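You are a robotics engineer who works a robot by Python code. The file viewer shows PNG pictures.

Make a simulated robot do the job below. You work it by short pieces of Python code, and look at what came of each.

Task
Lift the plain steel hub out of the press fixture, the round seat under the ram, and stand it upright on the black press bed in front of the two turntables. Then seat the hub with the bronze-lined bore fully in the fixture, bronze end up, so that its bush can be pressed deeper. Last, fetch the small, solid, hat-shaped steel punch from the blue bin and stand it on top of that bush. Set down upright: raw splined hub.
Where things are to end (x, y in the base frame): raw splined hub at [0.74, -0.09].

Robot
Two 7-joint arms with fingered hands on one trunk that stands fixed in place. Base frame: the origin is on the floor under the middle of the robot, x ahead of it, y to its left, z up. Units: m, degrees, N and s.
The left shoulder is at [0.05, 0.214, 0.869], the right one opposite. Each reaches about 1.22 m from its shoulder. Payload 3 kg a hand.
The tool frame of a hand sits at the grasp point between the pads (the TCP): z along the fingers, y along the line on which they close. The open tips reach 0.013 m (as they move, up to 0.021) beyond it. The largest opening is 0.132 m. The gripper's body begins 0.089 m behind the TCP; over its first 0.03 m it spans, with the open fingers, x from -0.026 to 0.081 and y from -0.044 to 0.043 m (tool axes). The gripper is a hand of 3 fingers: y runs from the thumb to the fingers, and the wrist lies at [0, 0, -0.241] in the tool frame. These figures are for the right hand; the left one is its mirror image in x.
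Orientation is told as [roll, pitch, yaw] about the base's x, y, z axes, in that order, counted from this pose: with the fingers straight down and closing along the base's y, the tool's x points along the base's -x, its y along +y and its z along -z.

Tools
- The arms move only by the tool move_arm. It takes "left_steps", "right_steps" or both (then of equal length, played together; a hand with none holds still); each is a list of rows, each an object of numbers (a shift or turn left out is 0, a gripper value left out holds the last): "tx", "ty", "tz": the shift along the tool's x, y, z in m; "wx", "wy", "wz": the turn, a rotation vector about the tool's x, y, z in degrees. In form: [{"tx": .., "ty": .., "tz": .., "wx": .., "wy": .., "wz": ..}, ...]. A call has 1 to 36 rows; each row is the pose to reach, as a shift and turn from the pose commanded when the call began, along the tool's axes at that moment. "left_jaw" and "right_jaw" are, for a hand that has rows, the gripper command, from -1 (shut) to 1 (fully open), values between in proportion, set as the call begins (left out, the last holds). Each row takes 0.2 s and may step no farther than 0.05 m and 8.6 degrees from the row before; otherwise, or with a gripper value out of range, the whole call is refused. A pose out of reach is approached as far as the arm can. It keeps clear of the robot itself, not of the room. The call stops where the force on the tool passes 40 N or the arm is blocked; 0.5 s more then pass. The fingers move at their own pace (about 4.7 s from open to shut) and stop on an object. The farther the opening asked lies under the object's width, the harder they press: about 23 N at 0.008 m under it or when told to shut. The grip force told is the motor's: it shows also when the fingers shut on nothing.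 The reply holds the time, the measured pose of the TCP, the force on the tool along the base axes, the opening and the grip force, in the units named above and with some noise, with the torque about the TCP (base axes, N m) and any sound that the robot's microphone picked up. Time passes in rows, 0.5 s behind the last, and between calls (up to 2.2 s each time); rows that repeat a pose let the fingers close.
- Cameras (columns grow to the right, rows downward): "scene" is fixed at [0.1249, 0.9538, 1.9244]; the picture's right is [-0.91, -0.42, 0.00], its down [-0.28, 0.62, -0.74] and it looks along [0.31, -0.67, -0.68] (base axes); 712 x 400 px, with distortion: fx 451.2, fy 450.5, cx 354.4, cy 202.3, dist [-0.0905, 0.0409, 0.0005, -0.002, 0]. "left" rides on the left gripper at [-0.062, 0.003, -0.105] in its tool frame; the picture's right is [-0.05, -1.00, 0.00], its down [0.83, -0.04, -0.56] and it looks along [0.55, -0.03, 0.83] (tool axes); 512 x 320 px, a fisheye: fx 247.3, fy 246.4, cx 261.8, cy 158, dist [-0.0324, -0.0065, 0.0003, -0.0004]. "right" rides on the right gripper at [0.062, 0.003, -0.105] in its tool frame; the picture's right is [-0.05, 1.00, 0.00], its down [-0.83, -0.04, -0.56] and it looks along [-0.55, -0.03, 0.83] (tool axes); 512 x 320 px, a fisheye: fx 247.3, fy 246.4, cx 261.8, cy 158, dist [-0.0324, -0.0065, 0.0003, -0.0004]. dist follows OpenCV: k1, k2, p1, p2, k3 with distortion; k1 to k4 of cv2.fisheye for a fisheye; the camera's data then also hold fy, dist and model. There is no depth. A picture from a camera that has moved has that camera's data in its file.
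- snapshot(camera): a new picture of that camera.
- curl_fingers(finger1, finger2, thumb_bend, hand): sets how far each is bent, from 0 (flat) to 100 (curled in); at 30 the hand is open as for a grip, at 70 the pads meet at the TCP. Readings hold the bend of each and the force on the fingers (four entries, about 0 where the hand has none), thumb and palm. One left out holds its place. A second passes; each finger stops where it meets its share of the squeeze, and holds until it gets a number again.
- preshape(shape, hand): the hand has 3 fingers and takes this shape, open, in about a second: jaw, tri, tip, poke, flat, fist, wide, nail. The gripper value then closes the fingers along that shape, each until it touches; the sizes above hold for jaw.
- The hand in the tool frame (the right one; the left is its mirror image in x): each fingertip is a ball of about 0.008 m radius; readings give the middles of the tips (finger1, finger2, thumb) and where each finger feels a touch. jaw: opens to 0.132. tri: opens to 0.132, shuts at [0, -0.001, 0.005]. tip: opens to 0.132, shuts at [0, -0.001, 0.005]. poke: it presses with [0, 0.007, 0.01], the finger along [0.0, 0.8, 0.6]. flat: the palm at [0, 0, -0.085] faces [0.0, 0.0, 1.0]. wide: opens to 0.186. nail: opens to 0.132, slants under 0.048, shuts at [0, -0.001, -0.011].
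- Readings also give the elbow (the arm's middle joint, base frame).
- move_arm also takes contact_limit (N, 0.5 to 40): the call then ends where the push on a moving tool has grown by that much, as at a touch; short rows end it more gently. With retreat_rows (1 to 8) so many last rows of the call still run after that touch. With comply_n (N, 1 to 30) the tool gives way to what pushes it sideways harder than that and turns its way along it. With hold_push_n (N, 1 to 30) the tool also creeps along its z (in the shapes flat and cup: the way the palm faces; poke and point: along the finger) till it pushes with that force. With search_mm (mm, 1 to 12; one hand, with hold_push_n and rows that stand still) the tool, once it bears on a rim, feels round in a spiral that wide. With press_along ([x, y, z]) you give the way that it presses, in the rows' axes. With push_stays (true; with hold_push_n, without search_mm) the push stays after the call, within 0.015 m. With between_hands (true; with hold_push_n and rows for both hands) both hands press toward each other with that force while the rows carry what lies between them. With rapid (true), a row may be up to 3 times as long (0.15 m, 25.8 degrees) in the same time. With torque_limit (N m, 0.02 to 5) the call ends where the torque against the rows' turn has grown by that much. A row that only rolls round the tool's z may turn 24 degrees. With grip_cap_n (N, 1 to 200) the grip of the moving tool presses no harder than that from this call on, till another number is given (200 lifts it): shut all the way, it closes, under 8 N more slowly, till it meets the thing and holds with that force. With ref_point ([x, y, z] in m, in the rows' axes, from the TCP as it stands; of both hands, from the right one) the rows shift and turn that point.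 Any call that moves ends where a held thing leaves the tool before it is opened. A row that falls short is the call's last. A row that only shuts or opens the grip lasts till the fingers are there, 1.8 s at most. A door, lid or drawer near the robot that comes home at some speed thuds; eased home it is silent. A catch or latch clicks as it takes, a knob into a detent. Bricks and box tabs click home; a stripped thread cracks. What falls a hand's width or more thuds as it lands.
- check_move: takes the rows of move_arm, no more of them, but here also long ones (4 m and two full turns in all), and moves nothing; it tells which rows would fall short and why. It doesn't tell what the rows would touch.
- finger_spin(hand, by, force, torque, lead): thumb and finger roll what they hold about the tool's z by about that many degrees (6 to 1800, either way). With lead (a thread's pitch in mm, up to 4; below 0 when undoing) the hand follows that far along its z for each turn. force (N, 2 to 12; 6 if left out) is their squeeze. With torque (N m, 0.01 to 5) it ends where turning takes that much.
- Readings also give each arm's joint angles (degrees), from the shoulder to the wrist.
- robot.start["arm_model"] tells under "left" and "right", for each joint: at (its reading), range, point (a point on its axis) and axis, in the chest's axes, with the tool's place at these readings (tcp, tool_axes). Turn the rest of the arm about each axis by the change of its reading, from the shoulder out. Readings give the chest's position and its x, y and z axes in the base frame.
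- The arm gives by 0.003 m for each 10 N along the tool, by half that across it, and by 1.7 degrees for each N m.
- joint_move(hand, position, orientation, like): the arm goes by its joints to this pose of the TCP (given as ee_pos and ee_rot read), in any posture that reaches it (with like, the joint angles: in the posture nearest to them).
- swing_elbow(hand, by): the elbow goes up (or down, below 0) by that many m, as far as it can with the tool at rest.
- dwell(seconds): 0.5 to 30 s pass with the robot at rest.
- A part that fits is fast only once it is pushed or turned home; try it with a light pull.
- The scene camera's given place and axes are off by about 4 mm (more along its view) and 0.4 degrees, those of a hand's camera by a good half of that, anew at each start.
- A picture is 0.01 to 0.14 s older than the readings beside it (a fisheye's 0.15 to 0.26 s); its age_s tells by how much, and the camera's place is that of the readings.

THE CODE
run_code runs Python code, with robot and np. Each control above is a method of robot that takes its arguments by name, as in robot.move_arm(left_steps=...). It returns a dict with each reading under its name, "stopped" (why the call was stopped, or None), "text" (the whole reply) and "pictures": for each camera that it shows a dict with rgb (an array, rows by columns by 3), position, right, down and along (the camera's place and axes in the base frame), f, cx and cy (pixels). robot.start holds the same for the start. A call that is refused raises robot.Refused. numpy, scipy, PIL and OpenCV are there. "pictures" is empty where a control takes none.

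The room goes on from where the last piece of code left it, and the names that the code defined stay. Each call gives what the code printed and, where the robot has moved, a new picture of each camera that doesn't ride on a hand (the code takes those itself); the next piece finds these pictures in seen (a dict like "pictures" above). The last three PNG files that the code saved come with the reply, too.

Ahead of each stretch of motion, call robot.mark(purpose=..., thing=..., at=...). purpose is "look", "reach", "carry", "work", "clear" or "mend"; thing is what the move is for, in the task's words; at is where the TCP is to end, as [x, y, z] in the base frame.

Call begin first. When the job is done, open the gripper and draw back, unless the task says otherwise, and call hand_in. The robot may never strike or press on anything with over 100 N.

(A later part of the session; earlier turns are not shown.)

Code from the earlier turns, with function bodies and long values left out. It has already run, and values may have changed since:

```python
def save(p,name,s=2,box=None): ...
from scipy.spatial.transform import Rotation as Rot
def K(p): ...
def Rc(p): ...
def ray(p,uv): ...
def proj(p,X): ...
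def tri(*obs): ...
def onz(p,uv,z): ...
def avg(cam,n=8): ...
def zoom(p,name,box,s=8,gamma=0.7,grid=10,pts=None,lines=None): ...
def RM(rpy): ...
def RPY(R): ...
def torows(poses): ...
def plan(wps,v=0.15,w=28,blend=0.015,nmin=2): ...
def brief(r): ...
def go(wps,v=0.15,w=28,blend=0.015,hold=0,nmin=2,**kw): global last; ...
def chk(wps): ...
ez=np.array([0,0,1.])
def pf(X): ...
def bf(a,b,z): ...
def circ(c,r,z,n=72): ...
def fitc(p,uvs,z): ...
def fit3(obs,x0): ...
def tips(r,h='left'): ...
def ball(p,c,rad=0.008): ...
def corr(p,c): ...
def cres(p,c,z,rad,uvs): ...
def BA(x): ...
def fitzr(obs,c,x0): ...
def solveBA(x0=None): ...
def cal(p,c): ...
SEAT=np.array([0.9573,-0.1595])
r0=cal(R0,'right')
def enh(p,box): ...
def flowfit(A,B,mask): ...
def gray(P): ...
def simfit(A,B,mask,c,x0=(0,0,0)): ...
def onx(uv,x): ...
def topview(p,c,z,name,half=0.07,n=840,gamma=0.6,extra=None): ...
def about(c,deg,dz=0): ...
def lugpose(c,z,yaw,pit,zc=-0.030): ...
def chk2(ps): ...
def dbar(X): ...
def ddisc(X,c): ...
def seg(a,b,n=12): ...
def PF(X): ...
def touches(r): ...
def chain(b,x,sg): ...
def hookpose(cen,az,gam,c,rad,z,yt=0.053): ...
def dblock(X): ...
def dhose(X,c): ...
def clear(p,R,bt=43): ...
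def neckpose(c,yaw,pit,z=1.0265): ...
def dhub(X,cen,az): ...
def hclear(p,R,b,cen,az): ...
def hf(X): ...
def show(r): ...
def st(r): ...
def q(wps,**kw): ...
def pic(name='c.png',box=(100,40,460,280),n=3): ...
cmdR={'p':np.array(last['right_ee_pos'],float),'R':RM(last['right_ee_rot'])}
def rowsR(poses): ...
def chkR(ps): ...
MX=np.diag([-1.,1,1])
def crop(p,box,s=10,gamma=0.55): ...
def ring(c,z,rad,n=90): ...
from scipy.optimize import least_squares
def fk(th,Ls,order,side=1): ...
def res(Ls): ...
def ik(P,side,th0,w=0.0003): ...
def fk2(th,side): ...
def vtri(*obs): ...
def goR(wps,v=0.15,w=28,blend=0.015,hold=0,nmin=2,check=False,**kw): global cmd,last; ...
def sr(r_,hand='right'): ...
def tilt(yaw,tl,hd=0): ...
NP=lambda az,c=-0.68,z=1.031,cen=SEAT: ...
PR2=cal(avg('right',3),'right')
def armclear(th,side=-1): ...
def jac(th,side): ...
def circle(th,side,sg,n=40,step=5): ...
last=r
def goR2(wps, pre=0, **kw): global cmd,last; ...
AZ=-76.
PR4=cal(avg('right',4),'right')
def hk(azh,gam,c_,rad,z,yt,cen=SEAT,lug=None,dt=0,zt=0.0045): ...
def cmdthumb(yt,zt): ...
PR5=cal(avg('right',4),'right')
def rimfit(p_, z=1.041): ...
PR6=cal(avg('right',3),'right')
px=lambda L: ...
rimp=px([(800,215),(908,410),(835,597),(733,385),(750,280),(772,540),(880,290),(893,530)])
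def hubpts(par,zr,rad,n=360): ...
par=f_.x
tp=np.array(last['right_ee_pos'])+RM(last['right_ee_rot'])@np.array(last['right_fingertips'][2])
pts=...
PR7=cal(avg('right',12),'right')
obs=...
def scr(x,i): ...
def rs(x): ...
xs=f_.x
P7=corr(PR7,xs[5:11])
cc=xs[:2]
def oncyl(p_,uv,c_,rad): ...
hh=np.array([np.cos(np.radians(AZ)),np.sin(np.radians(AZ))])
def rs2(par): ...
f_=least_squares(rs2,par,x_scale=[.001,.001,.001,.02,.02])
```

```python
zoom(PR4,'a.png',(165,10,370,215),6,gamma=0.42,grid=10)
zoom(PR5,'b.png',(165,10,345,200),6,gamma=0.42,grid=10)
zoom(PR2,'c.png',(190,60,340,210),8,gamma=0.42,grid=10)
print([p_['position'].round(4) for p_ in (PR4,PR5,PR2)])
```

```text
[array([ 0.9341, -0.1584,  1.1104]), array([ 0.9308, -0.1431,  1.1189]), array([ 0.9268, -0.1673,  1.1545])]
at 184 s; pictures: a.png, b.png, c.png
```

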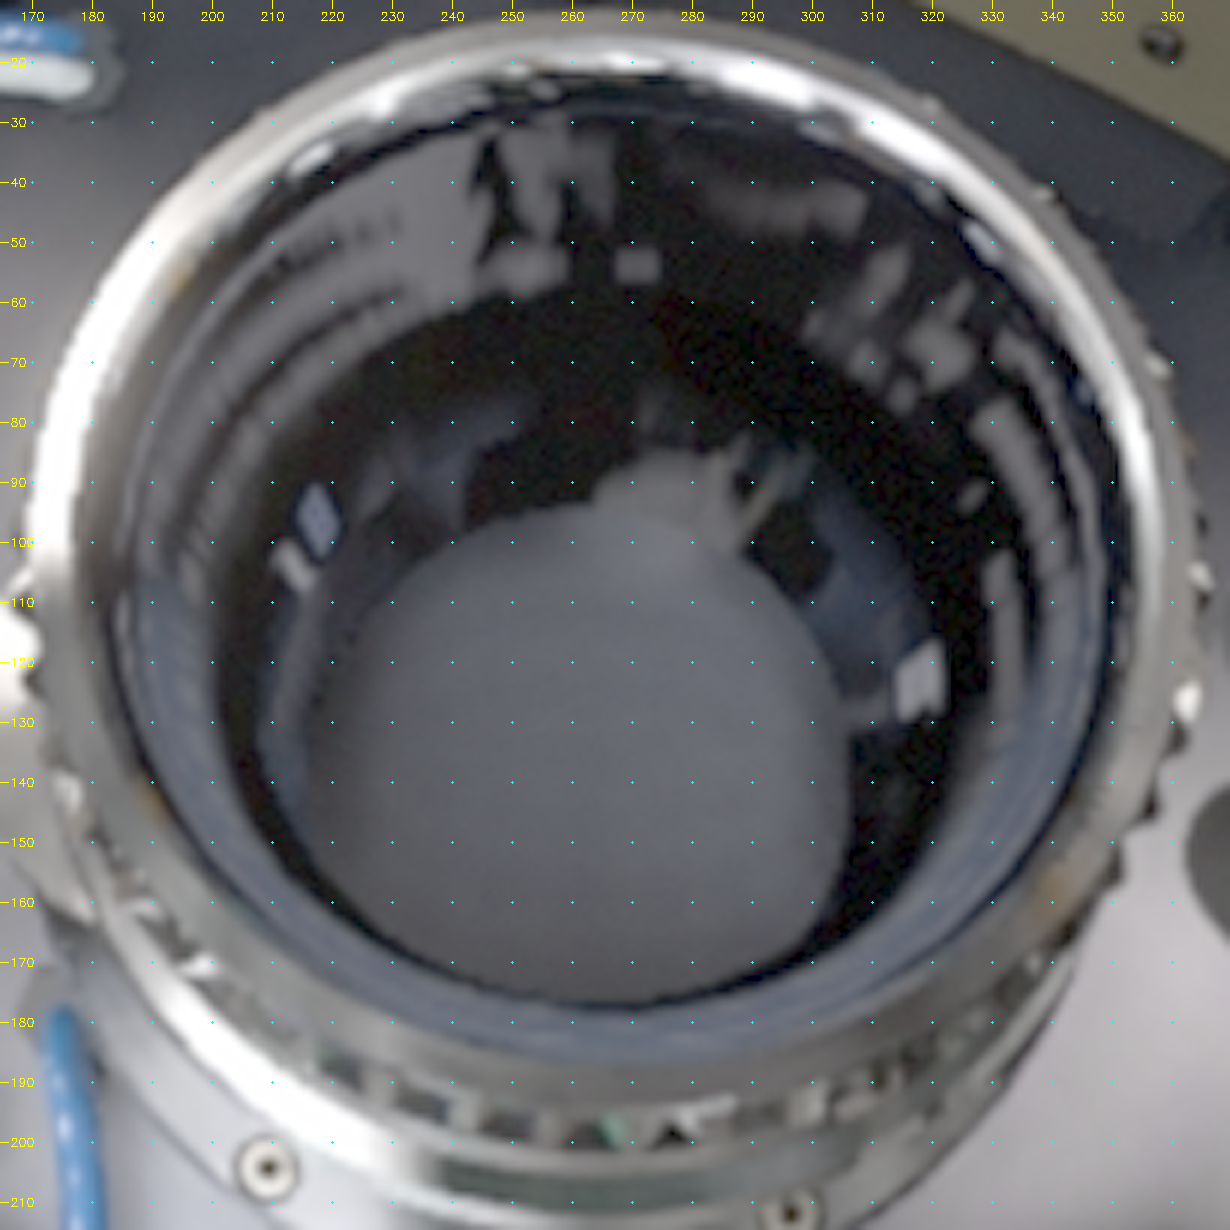

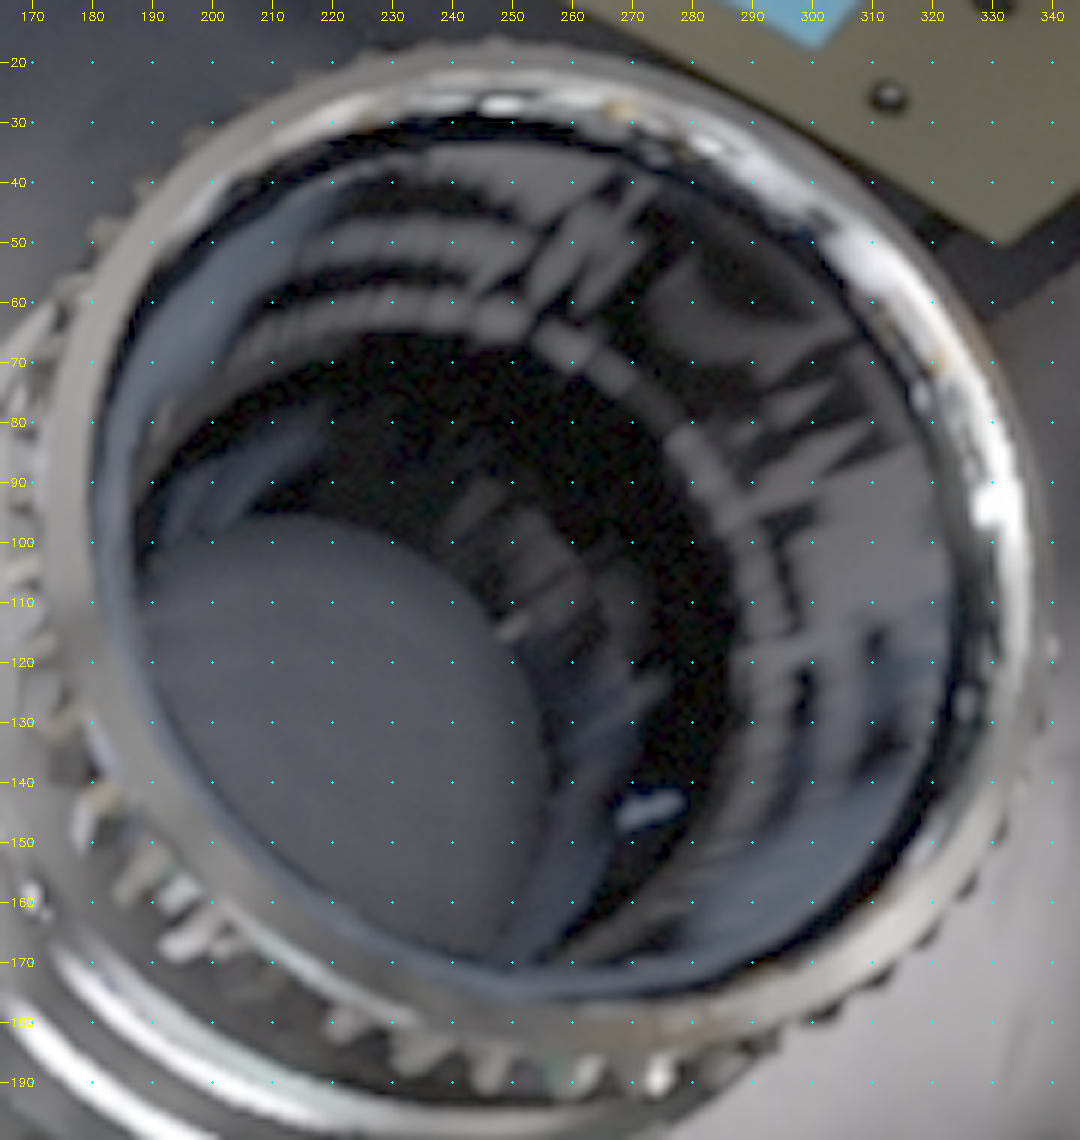

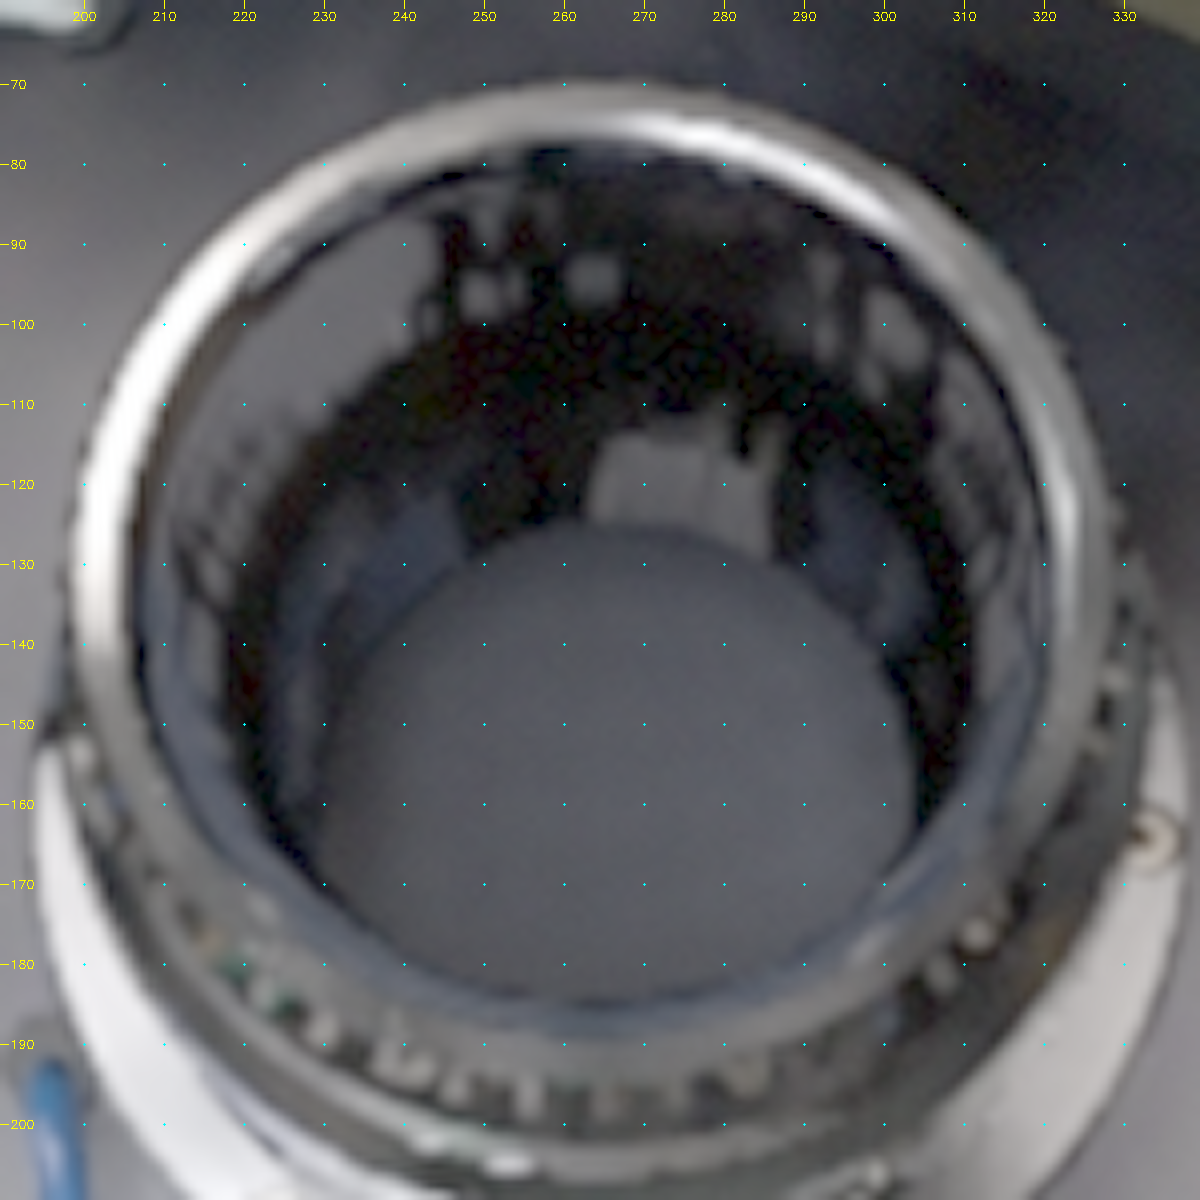

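```python
P4=corr(PR4,xs[5:11]); P2=corr(PR2,xs[5:11]); P5=corr(PR5,xs[5:11])
def fitring(views,x0,fix=None):
    def rs(x):
        o=[]
        for p_,L in views:
            o+=[np.linalg.norm((lambda od:od[0]+od[1]*(x[2]-od[0][2])/od[1][2])(ray(p_,uv))[:2]-x[:2])-x[3] for uv in L]
        if fix is not None: o+=[3*(x[i]-v) for i,v in fix.items()]
        return np.array(o)*1000
    f=least_squares(rs,x0); return f.x.round(4),np.abs(f.fun).max().round(2)
rim4=[(265,22),(220,37),(190,70),(182,110),(195,152),(225,177),(265,186),(305,178),(335,156),(352,115),(343,72),(310,35)]
rim2=[(265,78),(230,91),(210,115),(207,140),(217,167),(240,184),(265,188.5),(292,181),(312,162),(321,135),(313,105),(290,84)]
mid4=[(255,57.5),(240,60.5),(220,74),(205,95),(200,125),(210,155),(235,172),(265,177.5),(295,172),(318,152),(329,120)]
mid2=[(262,98),(240,104),(225,120),(218,140),(222,160),(310,150),(311,135),(300,168)]
fl4=[(263,93),(240,98),(222,114),(216,138),(306,135),(300,165),(290,104)]; fl2=[(266,124.5),(248,129),(232,148),(304,158),(298,141),(286,129.5)]
for A4,A2 in ((PR4,PR2),(P4,P2)):
    x,e=fitring([(A4,rim4),(A2,rim2)],[0.957,-0.16,1.04,0.027]); print('rim',x,e)
    for p_,L1,L2,L3 in ((A4,rim4,mid4,fl4),(A2,rim2,mid2,fl2)):
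        x,e=fitring([(p_,L1)],[0.957,-0.16,1.04,0.027],{2:1.04}); print(' rim',x,e)
        print('  mid',fitring([(p_,L2)],[0.957,-0.16,1.0,0.027],{0:x[0],1:x[1]}),fitring([(p_,L2)],[0.957,-0.16,1.0,0.027],{3:x[3]-0.0003}))
        print('  floor',fitring([(p_,L3)],[0.957,-0.16,0.93,0.033],{0:x[0],1:x[1]}),fitring([(p_,L3)],[0.957,-0.16,0.93,0.033],{2:0.931}))
```

```text
rim [ 0.9603 -0.1593  1.0302  0.0304] 0.84
 rim [ 0.9568 -0.1594  1.04    0.0266] 0.75
  mid (array([ 0.9568, -0.1593,  1.0169,  0.0254]), np.float64(1.09)) (array([ 0.9576, -0.1592,  1.0134,  0.0263]), np.float64(1.02))
  floor (array([ 0.9568, -0.1594,  0.9515,  0.0302]), np.float64(0.71)) (array([ 0.9597, -0.1595,  0.931 ,  0.0341]), np.float64(0.79))
 rim [ 0.958  -0.1597  1.04    0.028 ] 0.73
  mid (array([ 0.958 , -0.1597,  1.0195,  0.0261]), np.float64(0.75)) (array([ 0.9598, -0.1591,  1.0113,  0.0277]), np.float64(0.78))
  floor (array([ 0.958 , -0.1597,  0.9423,  0.0326]), np.float64(0.26)) (array([ 0.9596, -0.1593,  0.931 ,  0.0344]), np.float64(0.27))
rim [ 0.9578 -0.161   1.0342  0.0302] 0.66
 rim [ 0.9558 -0.161   1.04    0.028 ] 0.79
  mid (array([ 0.9558, -0.1609,  1.0155,  0.0268]), np.float64(1.15)) (array([ 0.9566, -0.1608,  1.0121,  0.0277]), np.float64(1.07))
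  floor (array([ 0.9558, -0.161 ,  0.9465,  0.0319]), np.float64(0.75)) (array([ 0.9579, -0.161 ,  0.931 ,  0.0348]), np.float64(0.81))
 rim [ 0.9564 -0.1613  1.04    0.0288] 0.75
  mid (array([ 0.9564, -0.1613,  1.0187,  0.0269]), np.float64(0.77)) (array([ 0.9581, -0.1607,  1.0107,  0.0285]), np.float64(0.8))
  floor (array([ 0.9564, -0.1613,  0.9393,  0.0336]), np.float64(0.28)) (array([ 0.9575, -0.1609,  0.931 ,  0.0349]), np.float64(0.27))
at 184 s; pictures: none, as the robot has not moved
```

```python
def rimpose(cen,hd,gam,hm,zm,c_=0.0):
    R_=hookpose(cen,hd,gam,c_,0,0,0)[1]; h=np.array([np.cos(np.radians(hd)),np.sin(np.radians(hd)),0])
    return (np.r_[cen[:2],zm]+hm*h-0.0045*R_[:,2],R_)
th=np.array(last['right_joint angles'])
for hd in (-15,-22,-28,-35):
    P=rimpose(SEAT,hd,35,-0.029,1.025); th2,e=ik(P,-1,th); print(hd,th2.round(),round(e,4),armclear(th2),clear(P[0],P[1]@MX,62))
HD=-25
wp=[hk(-76,38,-0.6,0.039,0.9735,0.0717,zt=0.0024),hk(-76,36,-0.6,0.068,0.975,0.0717,zt=0.0024),hk(-72,38,-0.58,0.070,1.0,0.0717,zt=0.0024),rimpose(SEAT,HD,35,-0.029,1.065)]
poses=goR(wp,v=0.05,w=24,blend=0.004,check=True)
for P in poses[::2]+[rimpose(SEAT,HD,35,-0.029,z_) for z_ in (1.025,1.07)]+[rimpose(bf(a_,0.012,0),HD,33,-0.029,z_) for a_,z_ in ((-0.02,1.12),(-0.1,1.14),(-0.225,1.13),(-0.225,1.012))]:
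    th,e=ik(P,-1,th); print(np.round(P[0],3),th.round(),round(e,4),armclear(th),np.min(clear(P[0],P[1]@MX,36),1))
```

```text
-15 [ 5. 19. -9.  6. -7. 22. 30.] 0.0001 (array([166., 152., 196., 231.]), 152, 127) [[6, 25, 59, 47, 93], [52, 41, 64, 81, 81], [80, 70, 87, 110, 85], [94, 101, 53, 94, 33]]
-22 [  2.  20.  -9.   5. -13.  24.  38.] 0.0002 (array([177., 162., 212., 249.]), 153, 138) [[15, 36, 47, 41, 81], [54, 47, 54, 80, 67], [82, 75, 80, 108, 74], [102, 111, 52, 94, 26]]
-28 [ -1.  22.  -7.   3. -18.  26.  44.] 0.0003 (array([187., 171., 223., 263.]), 154, 148) [[24, 46, 37, 37, 70], [57, 55, 47, 79, 55], [85, 80, 75, 107, 64], [109, 119, 52, 94, 23]]
-35 [ -7.  24.  -4.  -1. -24.  29.  47.] 0.0008 (array([203., 188., 241., 279.]), 156, 160) [[34, 58, 26, 34, 56], [62, 65, 41, 79, 42], [89, 88, 70, 106, 54], [117, 129, 52, 94, 23]]
20 every row is in reach
[ 0.957 -0.163  1.036] [  7.  19. -17.  10. -45.  17. 105.] 0.0 (array([220., 200., 266., 277.]), 253, 136) [21 17 34 29]
[ 0.958 -0.169  1.028] [  6.  19. -15.  10. -38.  16. 101.] 0.0 (array([207., 189., 249., 262.]), 234, 123) [28 26 44 46]
[ 0.959 -0.173  1.02 ] [  6.  19. -13.   9. -29.  16.  96.] 0.0 (array([191., 176., 228., 246.]), 214, 109) [32 28 41 63]
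[ 0.955 -0.157  1.019] [  4.  19. -12.   9. -27.  16.  96.] 0.0 (array([198., 181., 235., 258.]), 214, 121) [15 26 48 51]
[ 0.954 -0.147  1.03 ] [  4.  19. -12.   9. -26.  17.  94.] 0.0 (array([201., 185., 240., 264.]), 206, 133) [ 6 31 51 50]
[ 0.955 -0.145  1.046] [  3.  19. -11.   8. -25.  17.  87.] 0.0 (array([200., 184., 238., 264.]), 192, 143) [ 6 41 59 56]
[ 0.949 -0.145  1.052] [  1.  19. -10.   8. -21.  19.  74.] 0.0 (array([195., 180., 232., 260.]), 174, 148) [13 49 69 57]
[ 0.942 -0.145  1.058] [ -0.  19.  -8.   6. -18.  21.  61.] 0.0 (array([191., 176., 226., 257.]), 157, 155) [23 57 79 56]
[ 0.935 -0.146  1.063] [ -2.  20.  -6.   4. -17.  24.  49.] 0.0001 (array([187., 173., 223., 256.]), 140, 164) [34 66 87 56]
[ 0.93  -0.146  1.068] [ -4.  21.  -5.   2. -17.  27.  39.] 0.0001 (array([187., 173., 222., 256.]), 127, 170) [27 74 94 56]
[ 0.929 -0.146  1.029] [ -2.  21.  -6.   4. -16.  25.  41.] 0.0001 (array([185., 170., 220., 256.]), 153, 143) [17 50 69 24]
[ 0.929 -0.146  1.074] [ -5.  22.  -4.   1. -18.  28.  36.] 0.0001 (array([189., 174., 222., 256.]), 121, 174) [27 78 99 60]
[ 0.914 -0.129  1.124] [-11.  23.  -1.  -5. -19.  33.  31.] 0.0058 (array([207., 193., 241., 265.]), 87, 219) [ 55 111 137 104]
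[ 0.838 -0.103  1.144] [ -9.  16.  -5.   7. -15.  27.  41.] 0.0002 (array([231., 215., 270., 283.]), 124, 266) [ 91 160 179 141]
[ 0.719 -0.064  1.134] [-12.   9.  -8.  16. -10.  22.  50.] 0.0001 (array([297., 281., 313., 345.]), 234, 335) [ 88 187 214 201]
[ 0.719 -0.064  1.016] [-12.   9. -10.  21.  -9.  16.  56.] 0.0001 (array([305., 291., 312., 345.]), 298, 279) [-10  69  96  83]
at 184 s; pictures: scene
```

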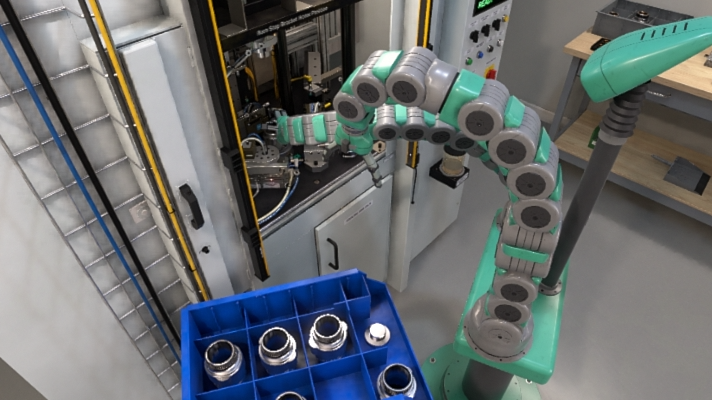

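```python
HD=-21
robot.mark(purpose='mend',thing='raw splined hub',at=[float(x) for x in rimpose(SEAT,HD,35,-0.029,1.025)[0]])
wp=[hk(-76,38,-0.6,0.040,0.9735,0.0717,zt=0.0024),hk(-75,35,-0.6,0.066,0.974,0.0717,zt=0.0024),hk(-68,35,-0.55,0.066,1.005,0.0717,zt=0.0024,lug=-72)]
r=goR2(wp,v=0.04,w=20,blend=0.003)
```

```text
t 187.5 stop None [0.9562, -0.149, 1.0477] [39.8, 27.0, -137.2] gam 34.8 err [-1.8  0.6 -0.1] [ 0.1 -0.2  0.2]
  F [-0.5  0.8 -0.1] None T [-0.    0.02  0.  ] ff [0.0, 0.0, 0.0, 0.1, 0.0, 0.0] grip 0.0 open 0.1096 bend [36.0, 36.0, 37.0] []
    [ 0.0379 -0.0213  1.0861] [0.0635 0.0049] None
    [ 0.0491 -0.003   1.0755] [0.0645 0.0053] None
    [-0.0585  0.0027  1.0093] [-0.0614  0.0048] None
  joints [-2.9, 18.6, -5.9, 8.8, -22.9, 16.7, 80.8] (array([192., 177., 223., 251.]), 177, 135)
at 187 s; pictures: scene
```

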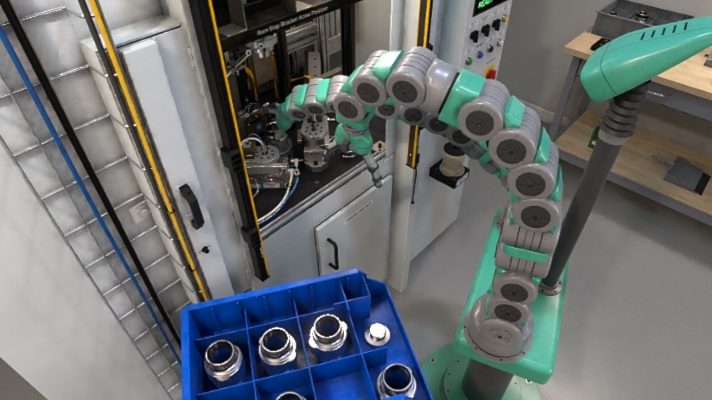

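```python
AZ=HD
r=goR2([rimpose(SEAT,HD,35,-0.029,1.050)],v=0.04,w=20,hold=1,right_jaw=2*0.026/0.132-1)
PR8=corr(cal(avg('right',8),'right'),xs[5:11])
zoom(PR8,'r.png',(150,70,370,260),6,gamma=0.5,grid=10,pts=np.vstack([proj(PR8,ring(xs,1.041,0.031,40)),proj(PR8,ring(xs,1.021,0.0357,41)[:22]),proj(PR8,ring(xs,1.006,0.0357,41)[:22]),proj(PR8,ring(xs,1.005,0.0425,41)[:22]),proj(PR8,np.array([scr(xs,i) for i in range(4)]))]))
```

```text
t 190.7 stop None [0.9292, -0.1469, 1.0535] [35.0, 0.2, -110.8] gam 35.0 err [ 0.8 -1.7 -0.2] [ 0.2 -0.   0.2]
  F [ 0.6 -0.2 -0.5] None T [ 0.   -0.04  0.04] ff [0.0, 0.1, 0.0, 0.0, 0.0, 0.0] grip 0.0 open 0.0264 bend [62.0, 63.0, 62.0] []
    [-0.0112 -0.0141  1.0616] [0.0207 0.0046] None
    [-0.0112  0.0109  1.0616] [0.0206 0.0045] None
    [-0.0458 -0.0013  1.0377] [-0.0214  0.0043] None
  joints [-2.9, 20.3, -5.0, 3.9, -14.3, 24.6, 34.3] (array([181., 168., 213., 247.]), 135, 154)
at 191 s; pictures: scene, r.png
```

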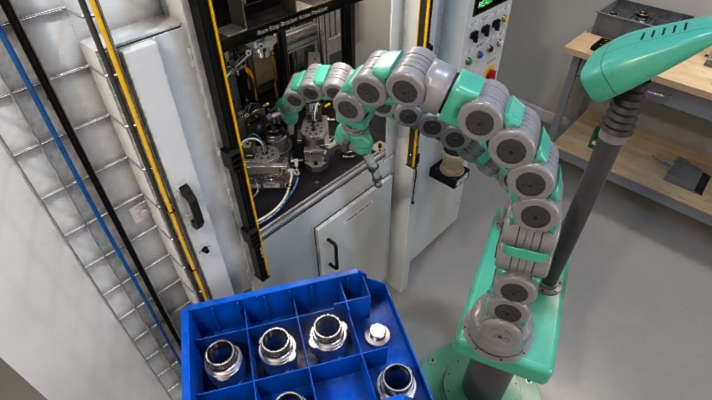

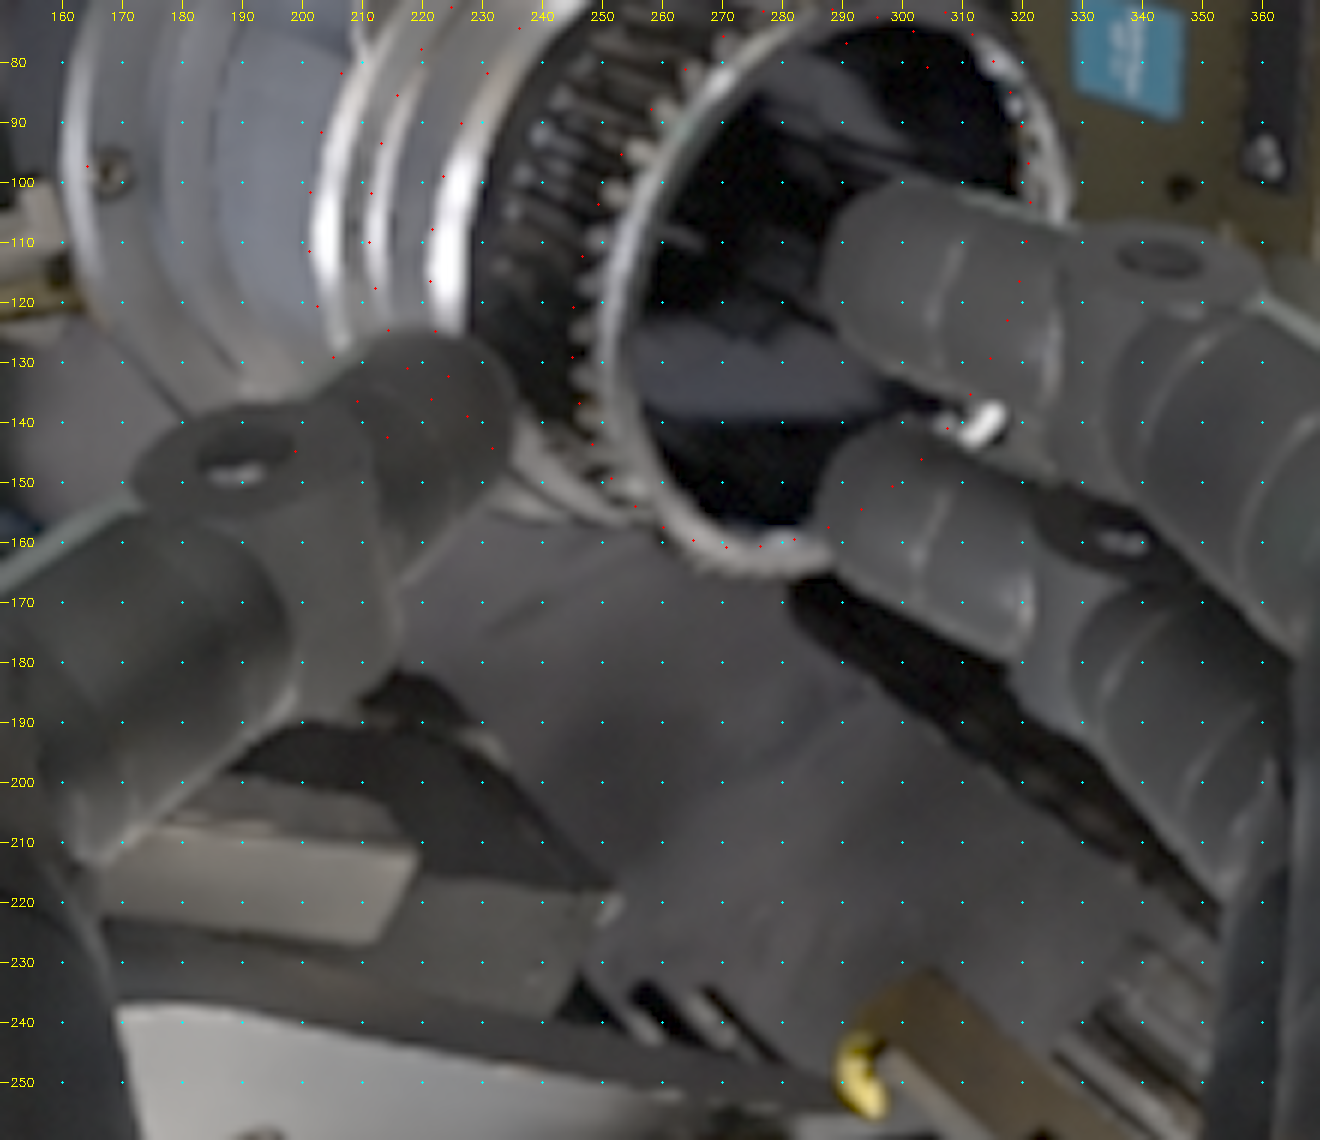

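```python
Hh=np.array([np.cos(np.radians(HD)),np.sin(np.radians(HD)),0]); Tt=np.cross(Hh,ez)
C1=np.r_[SEAT[:2],0]+0.0025*Tt+0.0005*Hh
robot.mark(purpose='reach',thing='raw splined hub',at=[float(x) for x in rimpose(C1,HD,35,-0.029,1.0255)[0]])
r=goR2([rimpose(C1,HD,35,-0.029,1.042),rimpose(C1,HD,35,-0.029,1.0275)],v=0.025,blend=0.002,contact_limit=8)
```

```text
t 192.4 stop None [0.9274, -0.1503, 1.0328] [35.0, 0.2, -110.8] gam 35.0 err [-0.1 -0.4  1.6] [ 0.2 -0.   0.2]
  F [-0.2 -1.   0.7] None T [ 0.02 -0.03 -0.03] ff [0.1, 0.1, 0.1, 0.1, 0.0, 0.0] grip 0.1 open 0.0264 bend [62.0, 62.0, 62.0] []
    [-0.0117 -0.0103  1.0409] [0.0207 0.0046] None
    [-0.0117  0.0147  1.0409] [0.0206 0.0045] None
    [-0.0463  0.0025  1.017 ] [-0.0214  0.0043] None
  joints [-2.8, 19.9, -5.1, 5.4, -14.5, 23.0, 35.6] (array([182., 168., 213., 246.]), 149, 139)
at 192 s; pictures: scene
```

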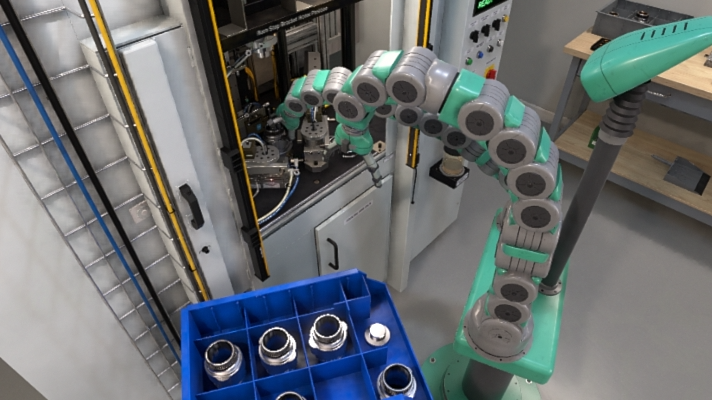

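```python
r=goR2([rimpose(C1,HD,35,-0.029,1.0242)],v=0.02,contact_limit=8)
r=goR2([rimpose(C1,HD,35,-0.029,1.0237)],hold=4,right_jaw=-1)
PR9=cal(avg('right',3),'right'); zoom(PR9,'r.png',(130,50,400,260),5,gamma=0.5,grid=10)
```

```text
t 193.3 stop None [0.9271, -0.1493, 1.0284] [35.0, 0.2, -110.8] gam 35.0 err [-0.8 -1.2  0.5] [ 0.2 -0.   0.2]
  F [ 0.6 -0.4  1.7] None T [-0.04  0.01  0.04] ff [0.0, 0.9, 0.1, 0.0, 0.0, 0.1] grip 0.0 open 0.0264 bend [62.0, 62.0, 62.0] []
    [-0.0123 -0.0111  1.0365] [0.0207 0.0046] None
    [-0.011   0.0131  1.0372] [0.0221 0.0047] [-5.1  3.  -3. ]
    [-0.0469  0.0017  1.0126] [-0.0214  0.0043] None
  joints [-2.8, 19.8, -5.1, 5.7, -14.5, 22.7, 35.8] (array([182., 169., 213., 245.]), 152, 137)
t 195.5 stop None [0.927, -0.1497, 1.0282] [34.5, 0.0, -110.9] gam 34.5 err [-0.7 -0.8  0.8] [-0.  -0.5  0.1]
  F [1.  0.1 0.2] [ 0.2  0.8 -0. ] T [-0.07 -0.21  0.02] ff [10.9, 11.0, 0.1, 0.1, 19.4, 0.0] grip 22.9 open 0.0195 bend [66.0, 64.0, 65.0] []
    [-0.0163 -0.0094  1.0327] [0.0153 0.0051] [-4.4 -4.1  0.6]
    [-0.0143  0.0139  1.0344] [0.0179 0.0048] [-3.8  2.3  1. ]
    [-0.0414  0.0018  1.019 ] [-0.0131  0.0021] [ 4.8 -1.  -0.7]
  joints [-2.8, 19.9, -5.0, 5.5, -14.3, 23.0, 35.4] (array([181., 168., 212., 244.]), 150, 136)
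at 196 s; pictures: scene, r.png
```

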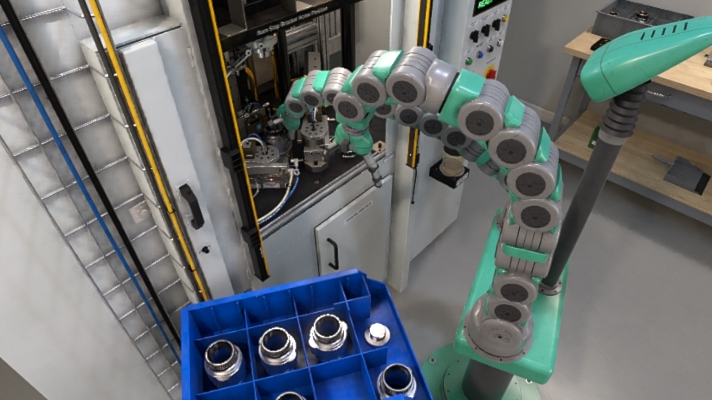

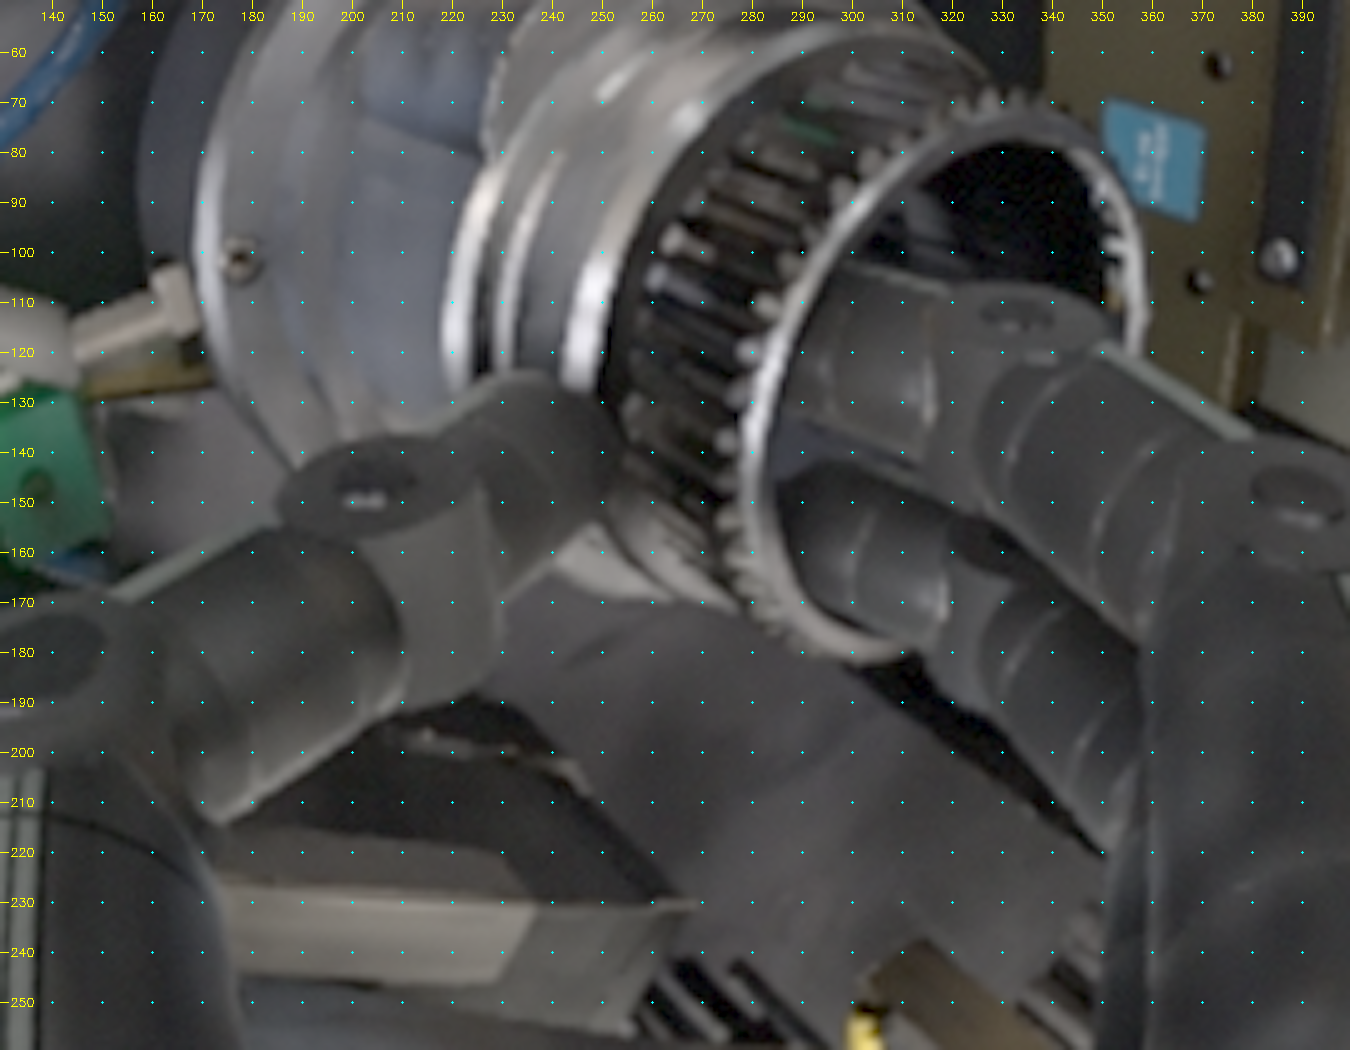

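```python
def rotR(cen,axis,deg,d=(0,0,0),P=None):
    p_,R_=(cmdR['p'],cmdR['R']) if P is None else P
    Q=Rot.from_rotvec(np.radians(deg)*np.array(axis,float)).as_matrix(); cen=np.array(cen,float)
    return (cen+Q@(p_-cen)+np.array(d),Q@R_)
pv=C1-0.029*Hh+1.026*ez
r=goR2([rotR(pv,Tt,7.5,-0.002*ez)],w=8,hold=2)
```

```text
t 197.6 stop None [0.9254, -0.1499, 1.0254] [41.5, 0.2, -110.7] gam 41.5 err [-2.  -0.   0.4] [ 0.2 -1.   0.3]
  F [-4.5  2.4  6.8] [-3.1  2.5  6.5] T [-0.   -0.62  0.14] ff [14.7, 15.1, 0.0, 0.1, 31.5, 0.0] grip 22.9 open 0.0184 bend [64.0, 62.0, 65.0] []
    [-0.0169 -0.0101  1.0326] [0.017  0.0055] [-3.2 -3.3  0.9]
    [-0.0142  0.0146  1.0344] [0.0202 0.0058] [-2.8  1.9 -1. ]
    [-0.0415  0.0024  1.0171] [-0.0117  0.0007] [ 5.7 -2.1 -5.5]
  joints [-1.5, 17.8, -7.0, 9.8, -18.3, 17.7, 43.1] (array([193., 179., 225., 245.]), 182, 129)
at 198 s; pictures: scene
```

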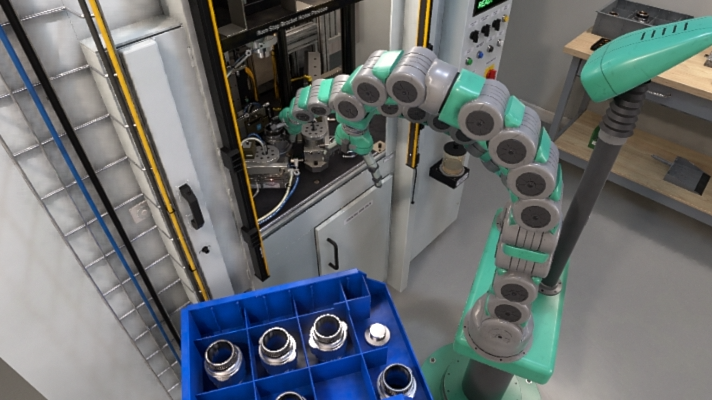

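```python
robot.mark(purpose='carry',thing='raw splined hub',at=[0.71,-0.079,1.012])
G1=(cmdR['p'].copy(),cmdR['R'].copy())
r=goR2([(G1[0]+0.017*ez-0.001*Hh+0.001*Tt,G1[1])],v=0.02,hold=2)
PR10=cal(avg('right',3),'right'); zoom(PR10,'r.png',(130,50,400,260),5,gamma=0.5,grid=10)
```

```text
t 199.4 stop None [0.9258, -0.1486, 1.044] [42.4, 0.5, -111.0] gam 42.4 err [-1.1 -2.4  2. ] [ 0.5 -0.1  0. ]
  F [-2.5  0.4  1.9] [-2.5  1.4  2.1] T [ 0.05 -0.04  0.06] ff [8.7, 6.9, 0.1, 0.0, 13.5, 0.0] grip 22.8 open 0.0116 bend [70.0, 69.0, 68.0] []
    [-0.0257 -0.0106  1.0475] [0.0079 0.0026] [ 3.1 -3.4 -7. ]
    [-0.0236  0.0133  1.049 ] [0.0106 0.0028] [ 4.1  3.6 -8.2]
    [-0.038   0.0007  1.0397] [-0.0064  0.    ] [ 6.1 -1.6 -5.4]
  joints [-1.5, 17.4, -7.1, 9.7, -18.4, 17.9, 43.0] (array([195., 181., 228., 246.]), 173, 142)
at 199 s; pictures: scene, r.png
```

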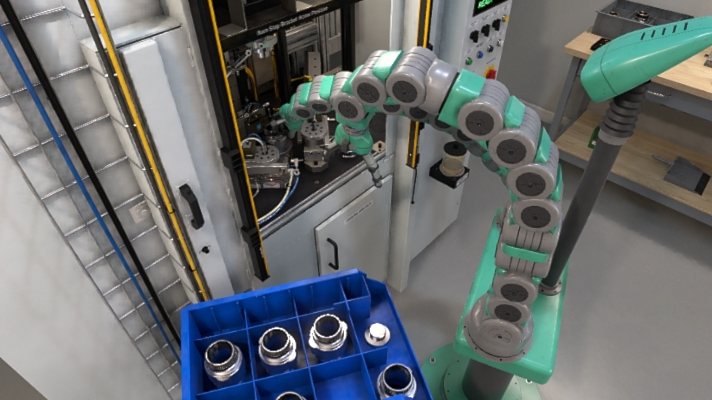

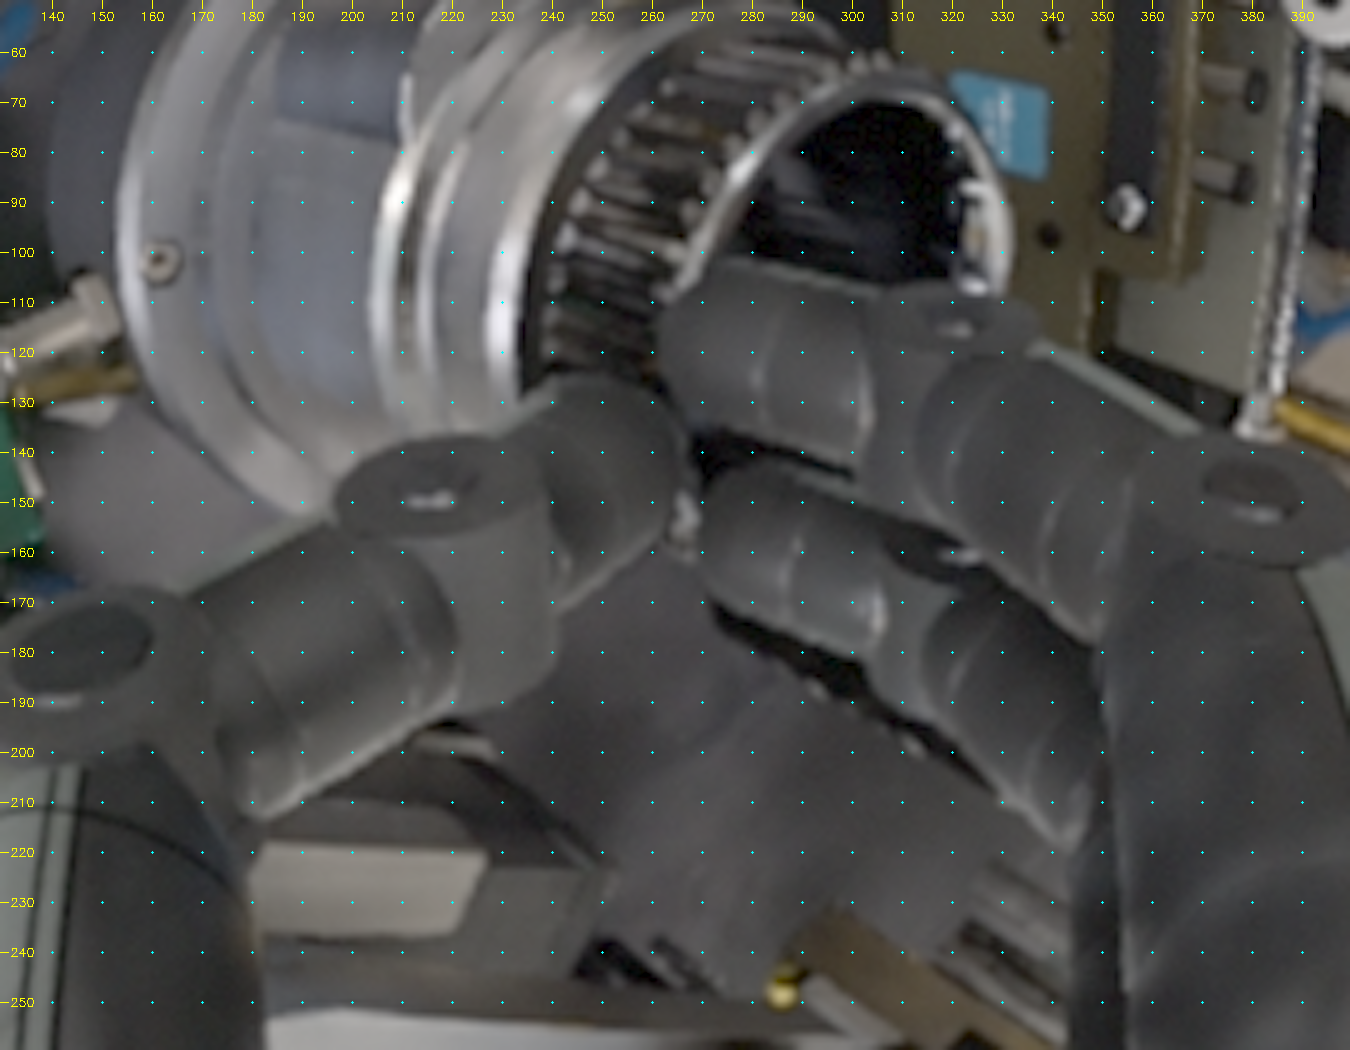

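```python
th=np.array(last['right_joint angles'])
for hd in (-20,-24):
  for g in (22,25,28,31):
    for hm,zm in ((-0.03,1.045),(-0.033,1.0)):
        P=rimpose(C1,hd,g,hm,zm); th2,e=ik(P,-1,th,w=0.00003); print(hd,g,zm,th2.round(),round(e,4),armclear(th2)[1],clear(P[0],P[1]@MX,58)[::3])
```

```text
-20 22 1.045 [ -7.  25.  -1.  -5. -10.  33.  24.] 0.0175 113 [[29, 39, 59, 65, 87], [126, 130, 84, 126, 59]]
-20 22 1.0 [ -7.  26.  -1.  -5. -10.  33.  25.] 0.0071 140 [[5, 30, 53, 36, 87], [92, 102, 40, 82, 30]]
-20 25 1.045 [ -8.  25.  -1.  -5. -12.  33.  24.] 0.0096 115 [[28, 38, 58, 64, 87], [123, 128, 82, 124, 55]]
-20 25 1.0 [ -7.  25.  -1.  -3. -11.  31.  26.] 0.0 141 [[4, 30, 53, 33, 87], [89, 100, 37, 79, 26]]
-20 28 1.045 [ -8.  25.  -1.  -5. -13.  33.  25.] 0.0017 118 [[26, 37, 57, 62, 87], [121, 125, 79, 121, 51]]
-20 28 1.0 [ -5.  22.  -3.   2. -12.  27.  30.] 0.0 147 [[4, 30, 53, 30, 87], [86, 98, 34, 76, 23]]
-20 31 1.045 [ -5.  22.  -3.   1. -13.  28.  29.] 0.0 123 [[24, 35, 56, 60, 87], [118, 123, 76, 118, 48]]
-20 31 1.0 [ -4.  21.  -4.   5. -13.  24.  33.] 0.0 158 [[4, 30, 52, 28, 86], [83, 96, 31, 73, 20]]
-24 22 1.045 [ -8.  25.  -1.  -5. -12.  34.  28.] 0.0201 116 [[32, 44, 53, 63, 80], [130, 134, 84, 126, 58]]
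-24 22 1.0 [ -8.  26.  -1.  -5. -12.  33.  29.] 0.0098 142 [[12, 37, 46, 32, 80], [96, 107, 40, 82, 29]]
-24 25 1.045 [ -8.  25.  -1.  -5. -14.  33.  29.] 0.0125 118 [[31, 43, 52, 61, 80], [127, 132, 82, 124, 54]]
-24 25 1.0 [ -8.  26.  -1.  -5. -14.  33.  29.] 0.0022 145 [[11, 37, 46, 29, 80], [94, 105, 37, 79, 24]]
-24 28 1.045 [ -9.  25.  -1.  -5. -15.  33.  29.] 0.0049 122 [[29, 42, 51, 59, 80], [124, 130, 79, 121, 50]]
-24 28 1.0 [ -6.  23.  -2.   1. -14.  28.  34.] 0.0 149 [[11, 37, 45, 26, 79], [91, 103, 34, 76, 20]]
-24 31 1.045 [ -7.  23.  -2.  -1. -16.  30.  32.] 0.0 124 [[28, 41, 50, 57, 80], [121, 127, 76, 118, 46]]
-24 31 1.0 [ -5.  21.  -4.   4. -15.  25.  37.] 0.0 158 [[11, 37, 45, 24, 79], [89, 102, 31, 73, 17]]
at 199 s; pictures: none, as the robot has not moved
```

```python
HD=AZ=-24.
Hh=np.array([np.cos(np.radians(HD)),np.sin(np.radians(HD)),0]); Tt=np.cross(Hh,ez)
C1=np.r_[SEAT[:2],0]+0.0012*Tt; CEN=C1[:2].copy()
def fpose(cen,hd,gam,hf_,zf,y=0.011,zt=0.004):
    R_=hookpose(cen,hd,gam,0,0,0,0)[1]; h=np.array([np.cos(np.radians(hd)),np.sin(np.radians(hd)),0])
    return (np.r_[cen[:2],zf]+hf_*h-R_@np.array([0,y,zt]),R_)
PF1=fpose(C1,HD,30,-0.009,1.003)
print(clear(PF1[0],PF1[1]@MX,49),clear(cmdR['p'],cmdR['R']@MX,49))
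wp=[(cmdR['p']+0.006*ez+0.003*Hh,None),fpose(C1,HD,31,-0.009,1.052),fpose(C1,HD,30,-0.009,1.035),PF1]
goR(wp,check=True)
robot.mark(purpose='mend',thing='raw splined hub',at=[float(x) for x in PF1[0]])
r=robot.curl_fingers(finger1=68,finger2=68,thumb_bend=49,hand='right'); last=r; sr(r)
```

```text
[[14, 39, 45, 27, 79], [33, 34, 39, 62, 64], [62, 58, 62, 91, 63], [91, 104, 30, 72, 25]] [[8, 30, 52, 39, 86], [57, 47, 60, 81, 74], [85, 75, 85, 109, 81], [102, 109, 57, 99, 31]]
6 every row is in reach
t 200.7 stop None [0.9268, -0.1492, 1.043] [42.5, 0.2, -111.1] gam 42.5 err [-0.  -2.2  1. ] [ 0.2 -0.  -0.1]
  F [ 1.2 -1.4  2.7] [-0.5  0.4  1. ] T [-0.05  0.03  0.02] ff [0.1, 3.1, 0.0, 0.1, 0.1, 0.0] grip 1.5 open 0.0405 bend [68.0, 67.0, 50.0] []
    [-0.0205 -0.0106  1.0484] [0.0126 0.0043] None
    [-0.0189  0.0127  1.0474] [0.0123 0.0052] [-1.6  1.6 -6.5]
    [-0.0597  0.0036  1.0115] [-0.0417  0.0045] None
  joints [-1.4, 17.5, -7.2, 9.6, -18.6, 18.0, 43.2] (array([195., 181., 228., 246.]), 174, 141)
at 201 s; pictures: scene
```

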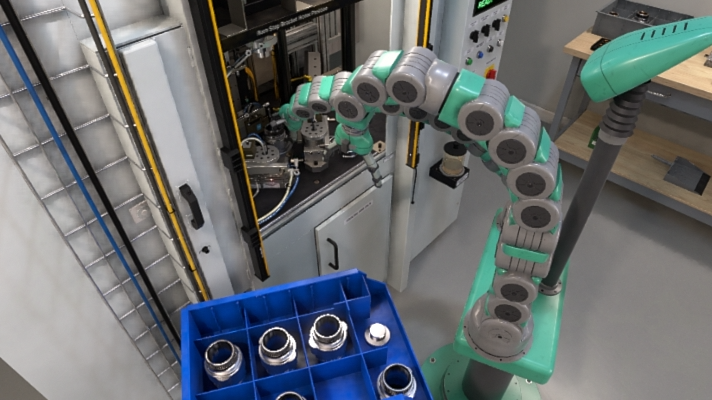

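```python
wp=[(cmdR['p']+0.006*ez+0.001*Hh,None),fpose(C1,HD,31,-0.0095,1.052),fpose(C1,HD,30,-0.0095,1.035),fpose(C1,HD,30,-0.0095,1.003)]
r=goR2(wp,v=0.03,w=14,blend=0.003,contact_limit=7)
PR10=cal(avg('right',3),'right'); zoom(PR10,'r.png',(110,30,430,270),4,gamma=0.5,grid=20)
```

```text
t 202.9 stop None [0.9357, -0.1513, 1.046] [31.4, 0.2, -113.8] gam 31.4 err [-2.   0.1 45. ] [0.2 1.4 0.2]
  F [-0.1  0.5 -0.4] None T [ 0.02 -0.03  0.01] ff [0.1, 0.1, 0.0, 0.1, 0.1, 0.0] grip 0.0 open 0.0411 bend [68.0, 68.0, 49.0] []
    [-0.0115 -0.0126  1.0472] [0.0105 0.005 ] None
    [-0.0108  0.0117  1.0479] [0.0115 0.0047] None
    [-0.0587 -0.0004  1.0195] [-0.0442  0.0041] None
  joints [-8.6, 25.6, -1.4, -5.0, -16.8, 32.0, 29.4] (array([186., 174., 216., 252.]), 126, 157)
at 203 s; pictures: scene, r.png
```

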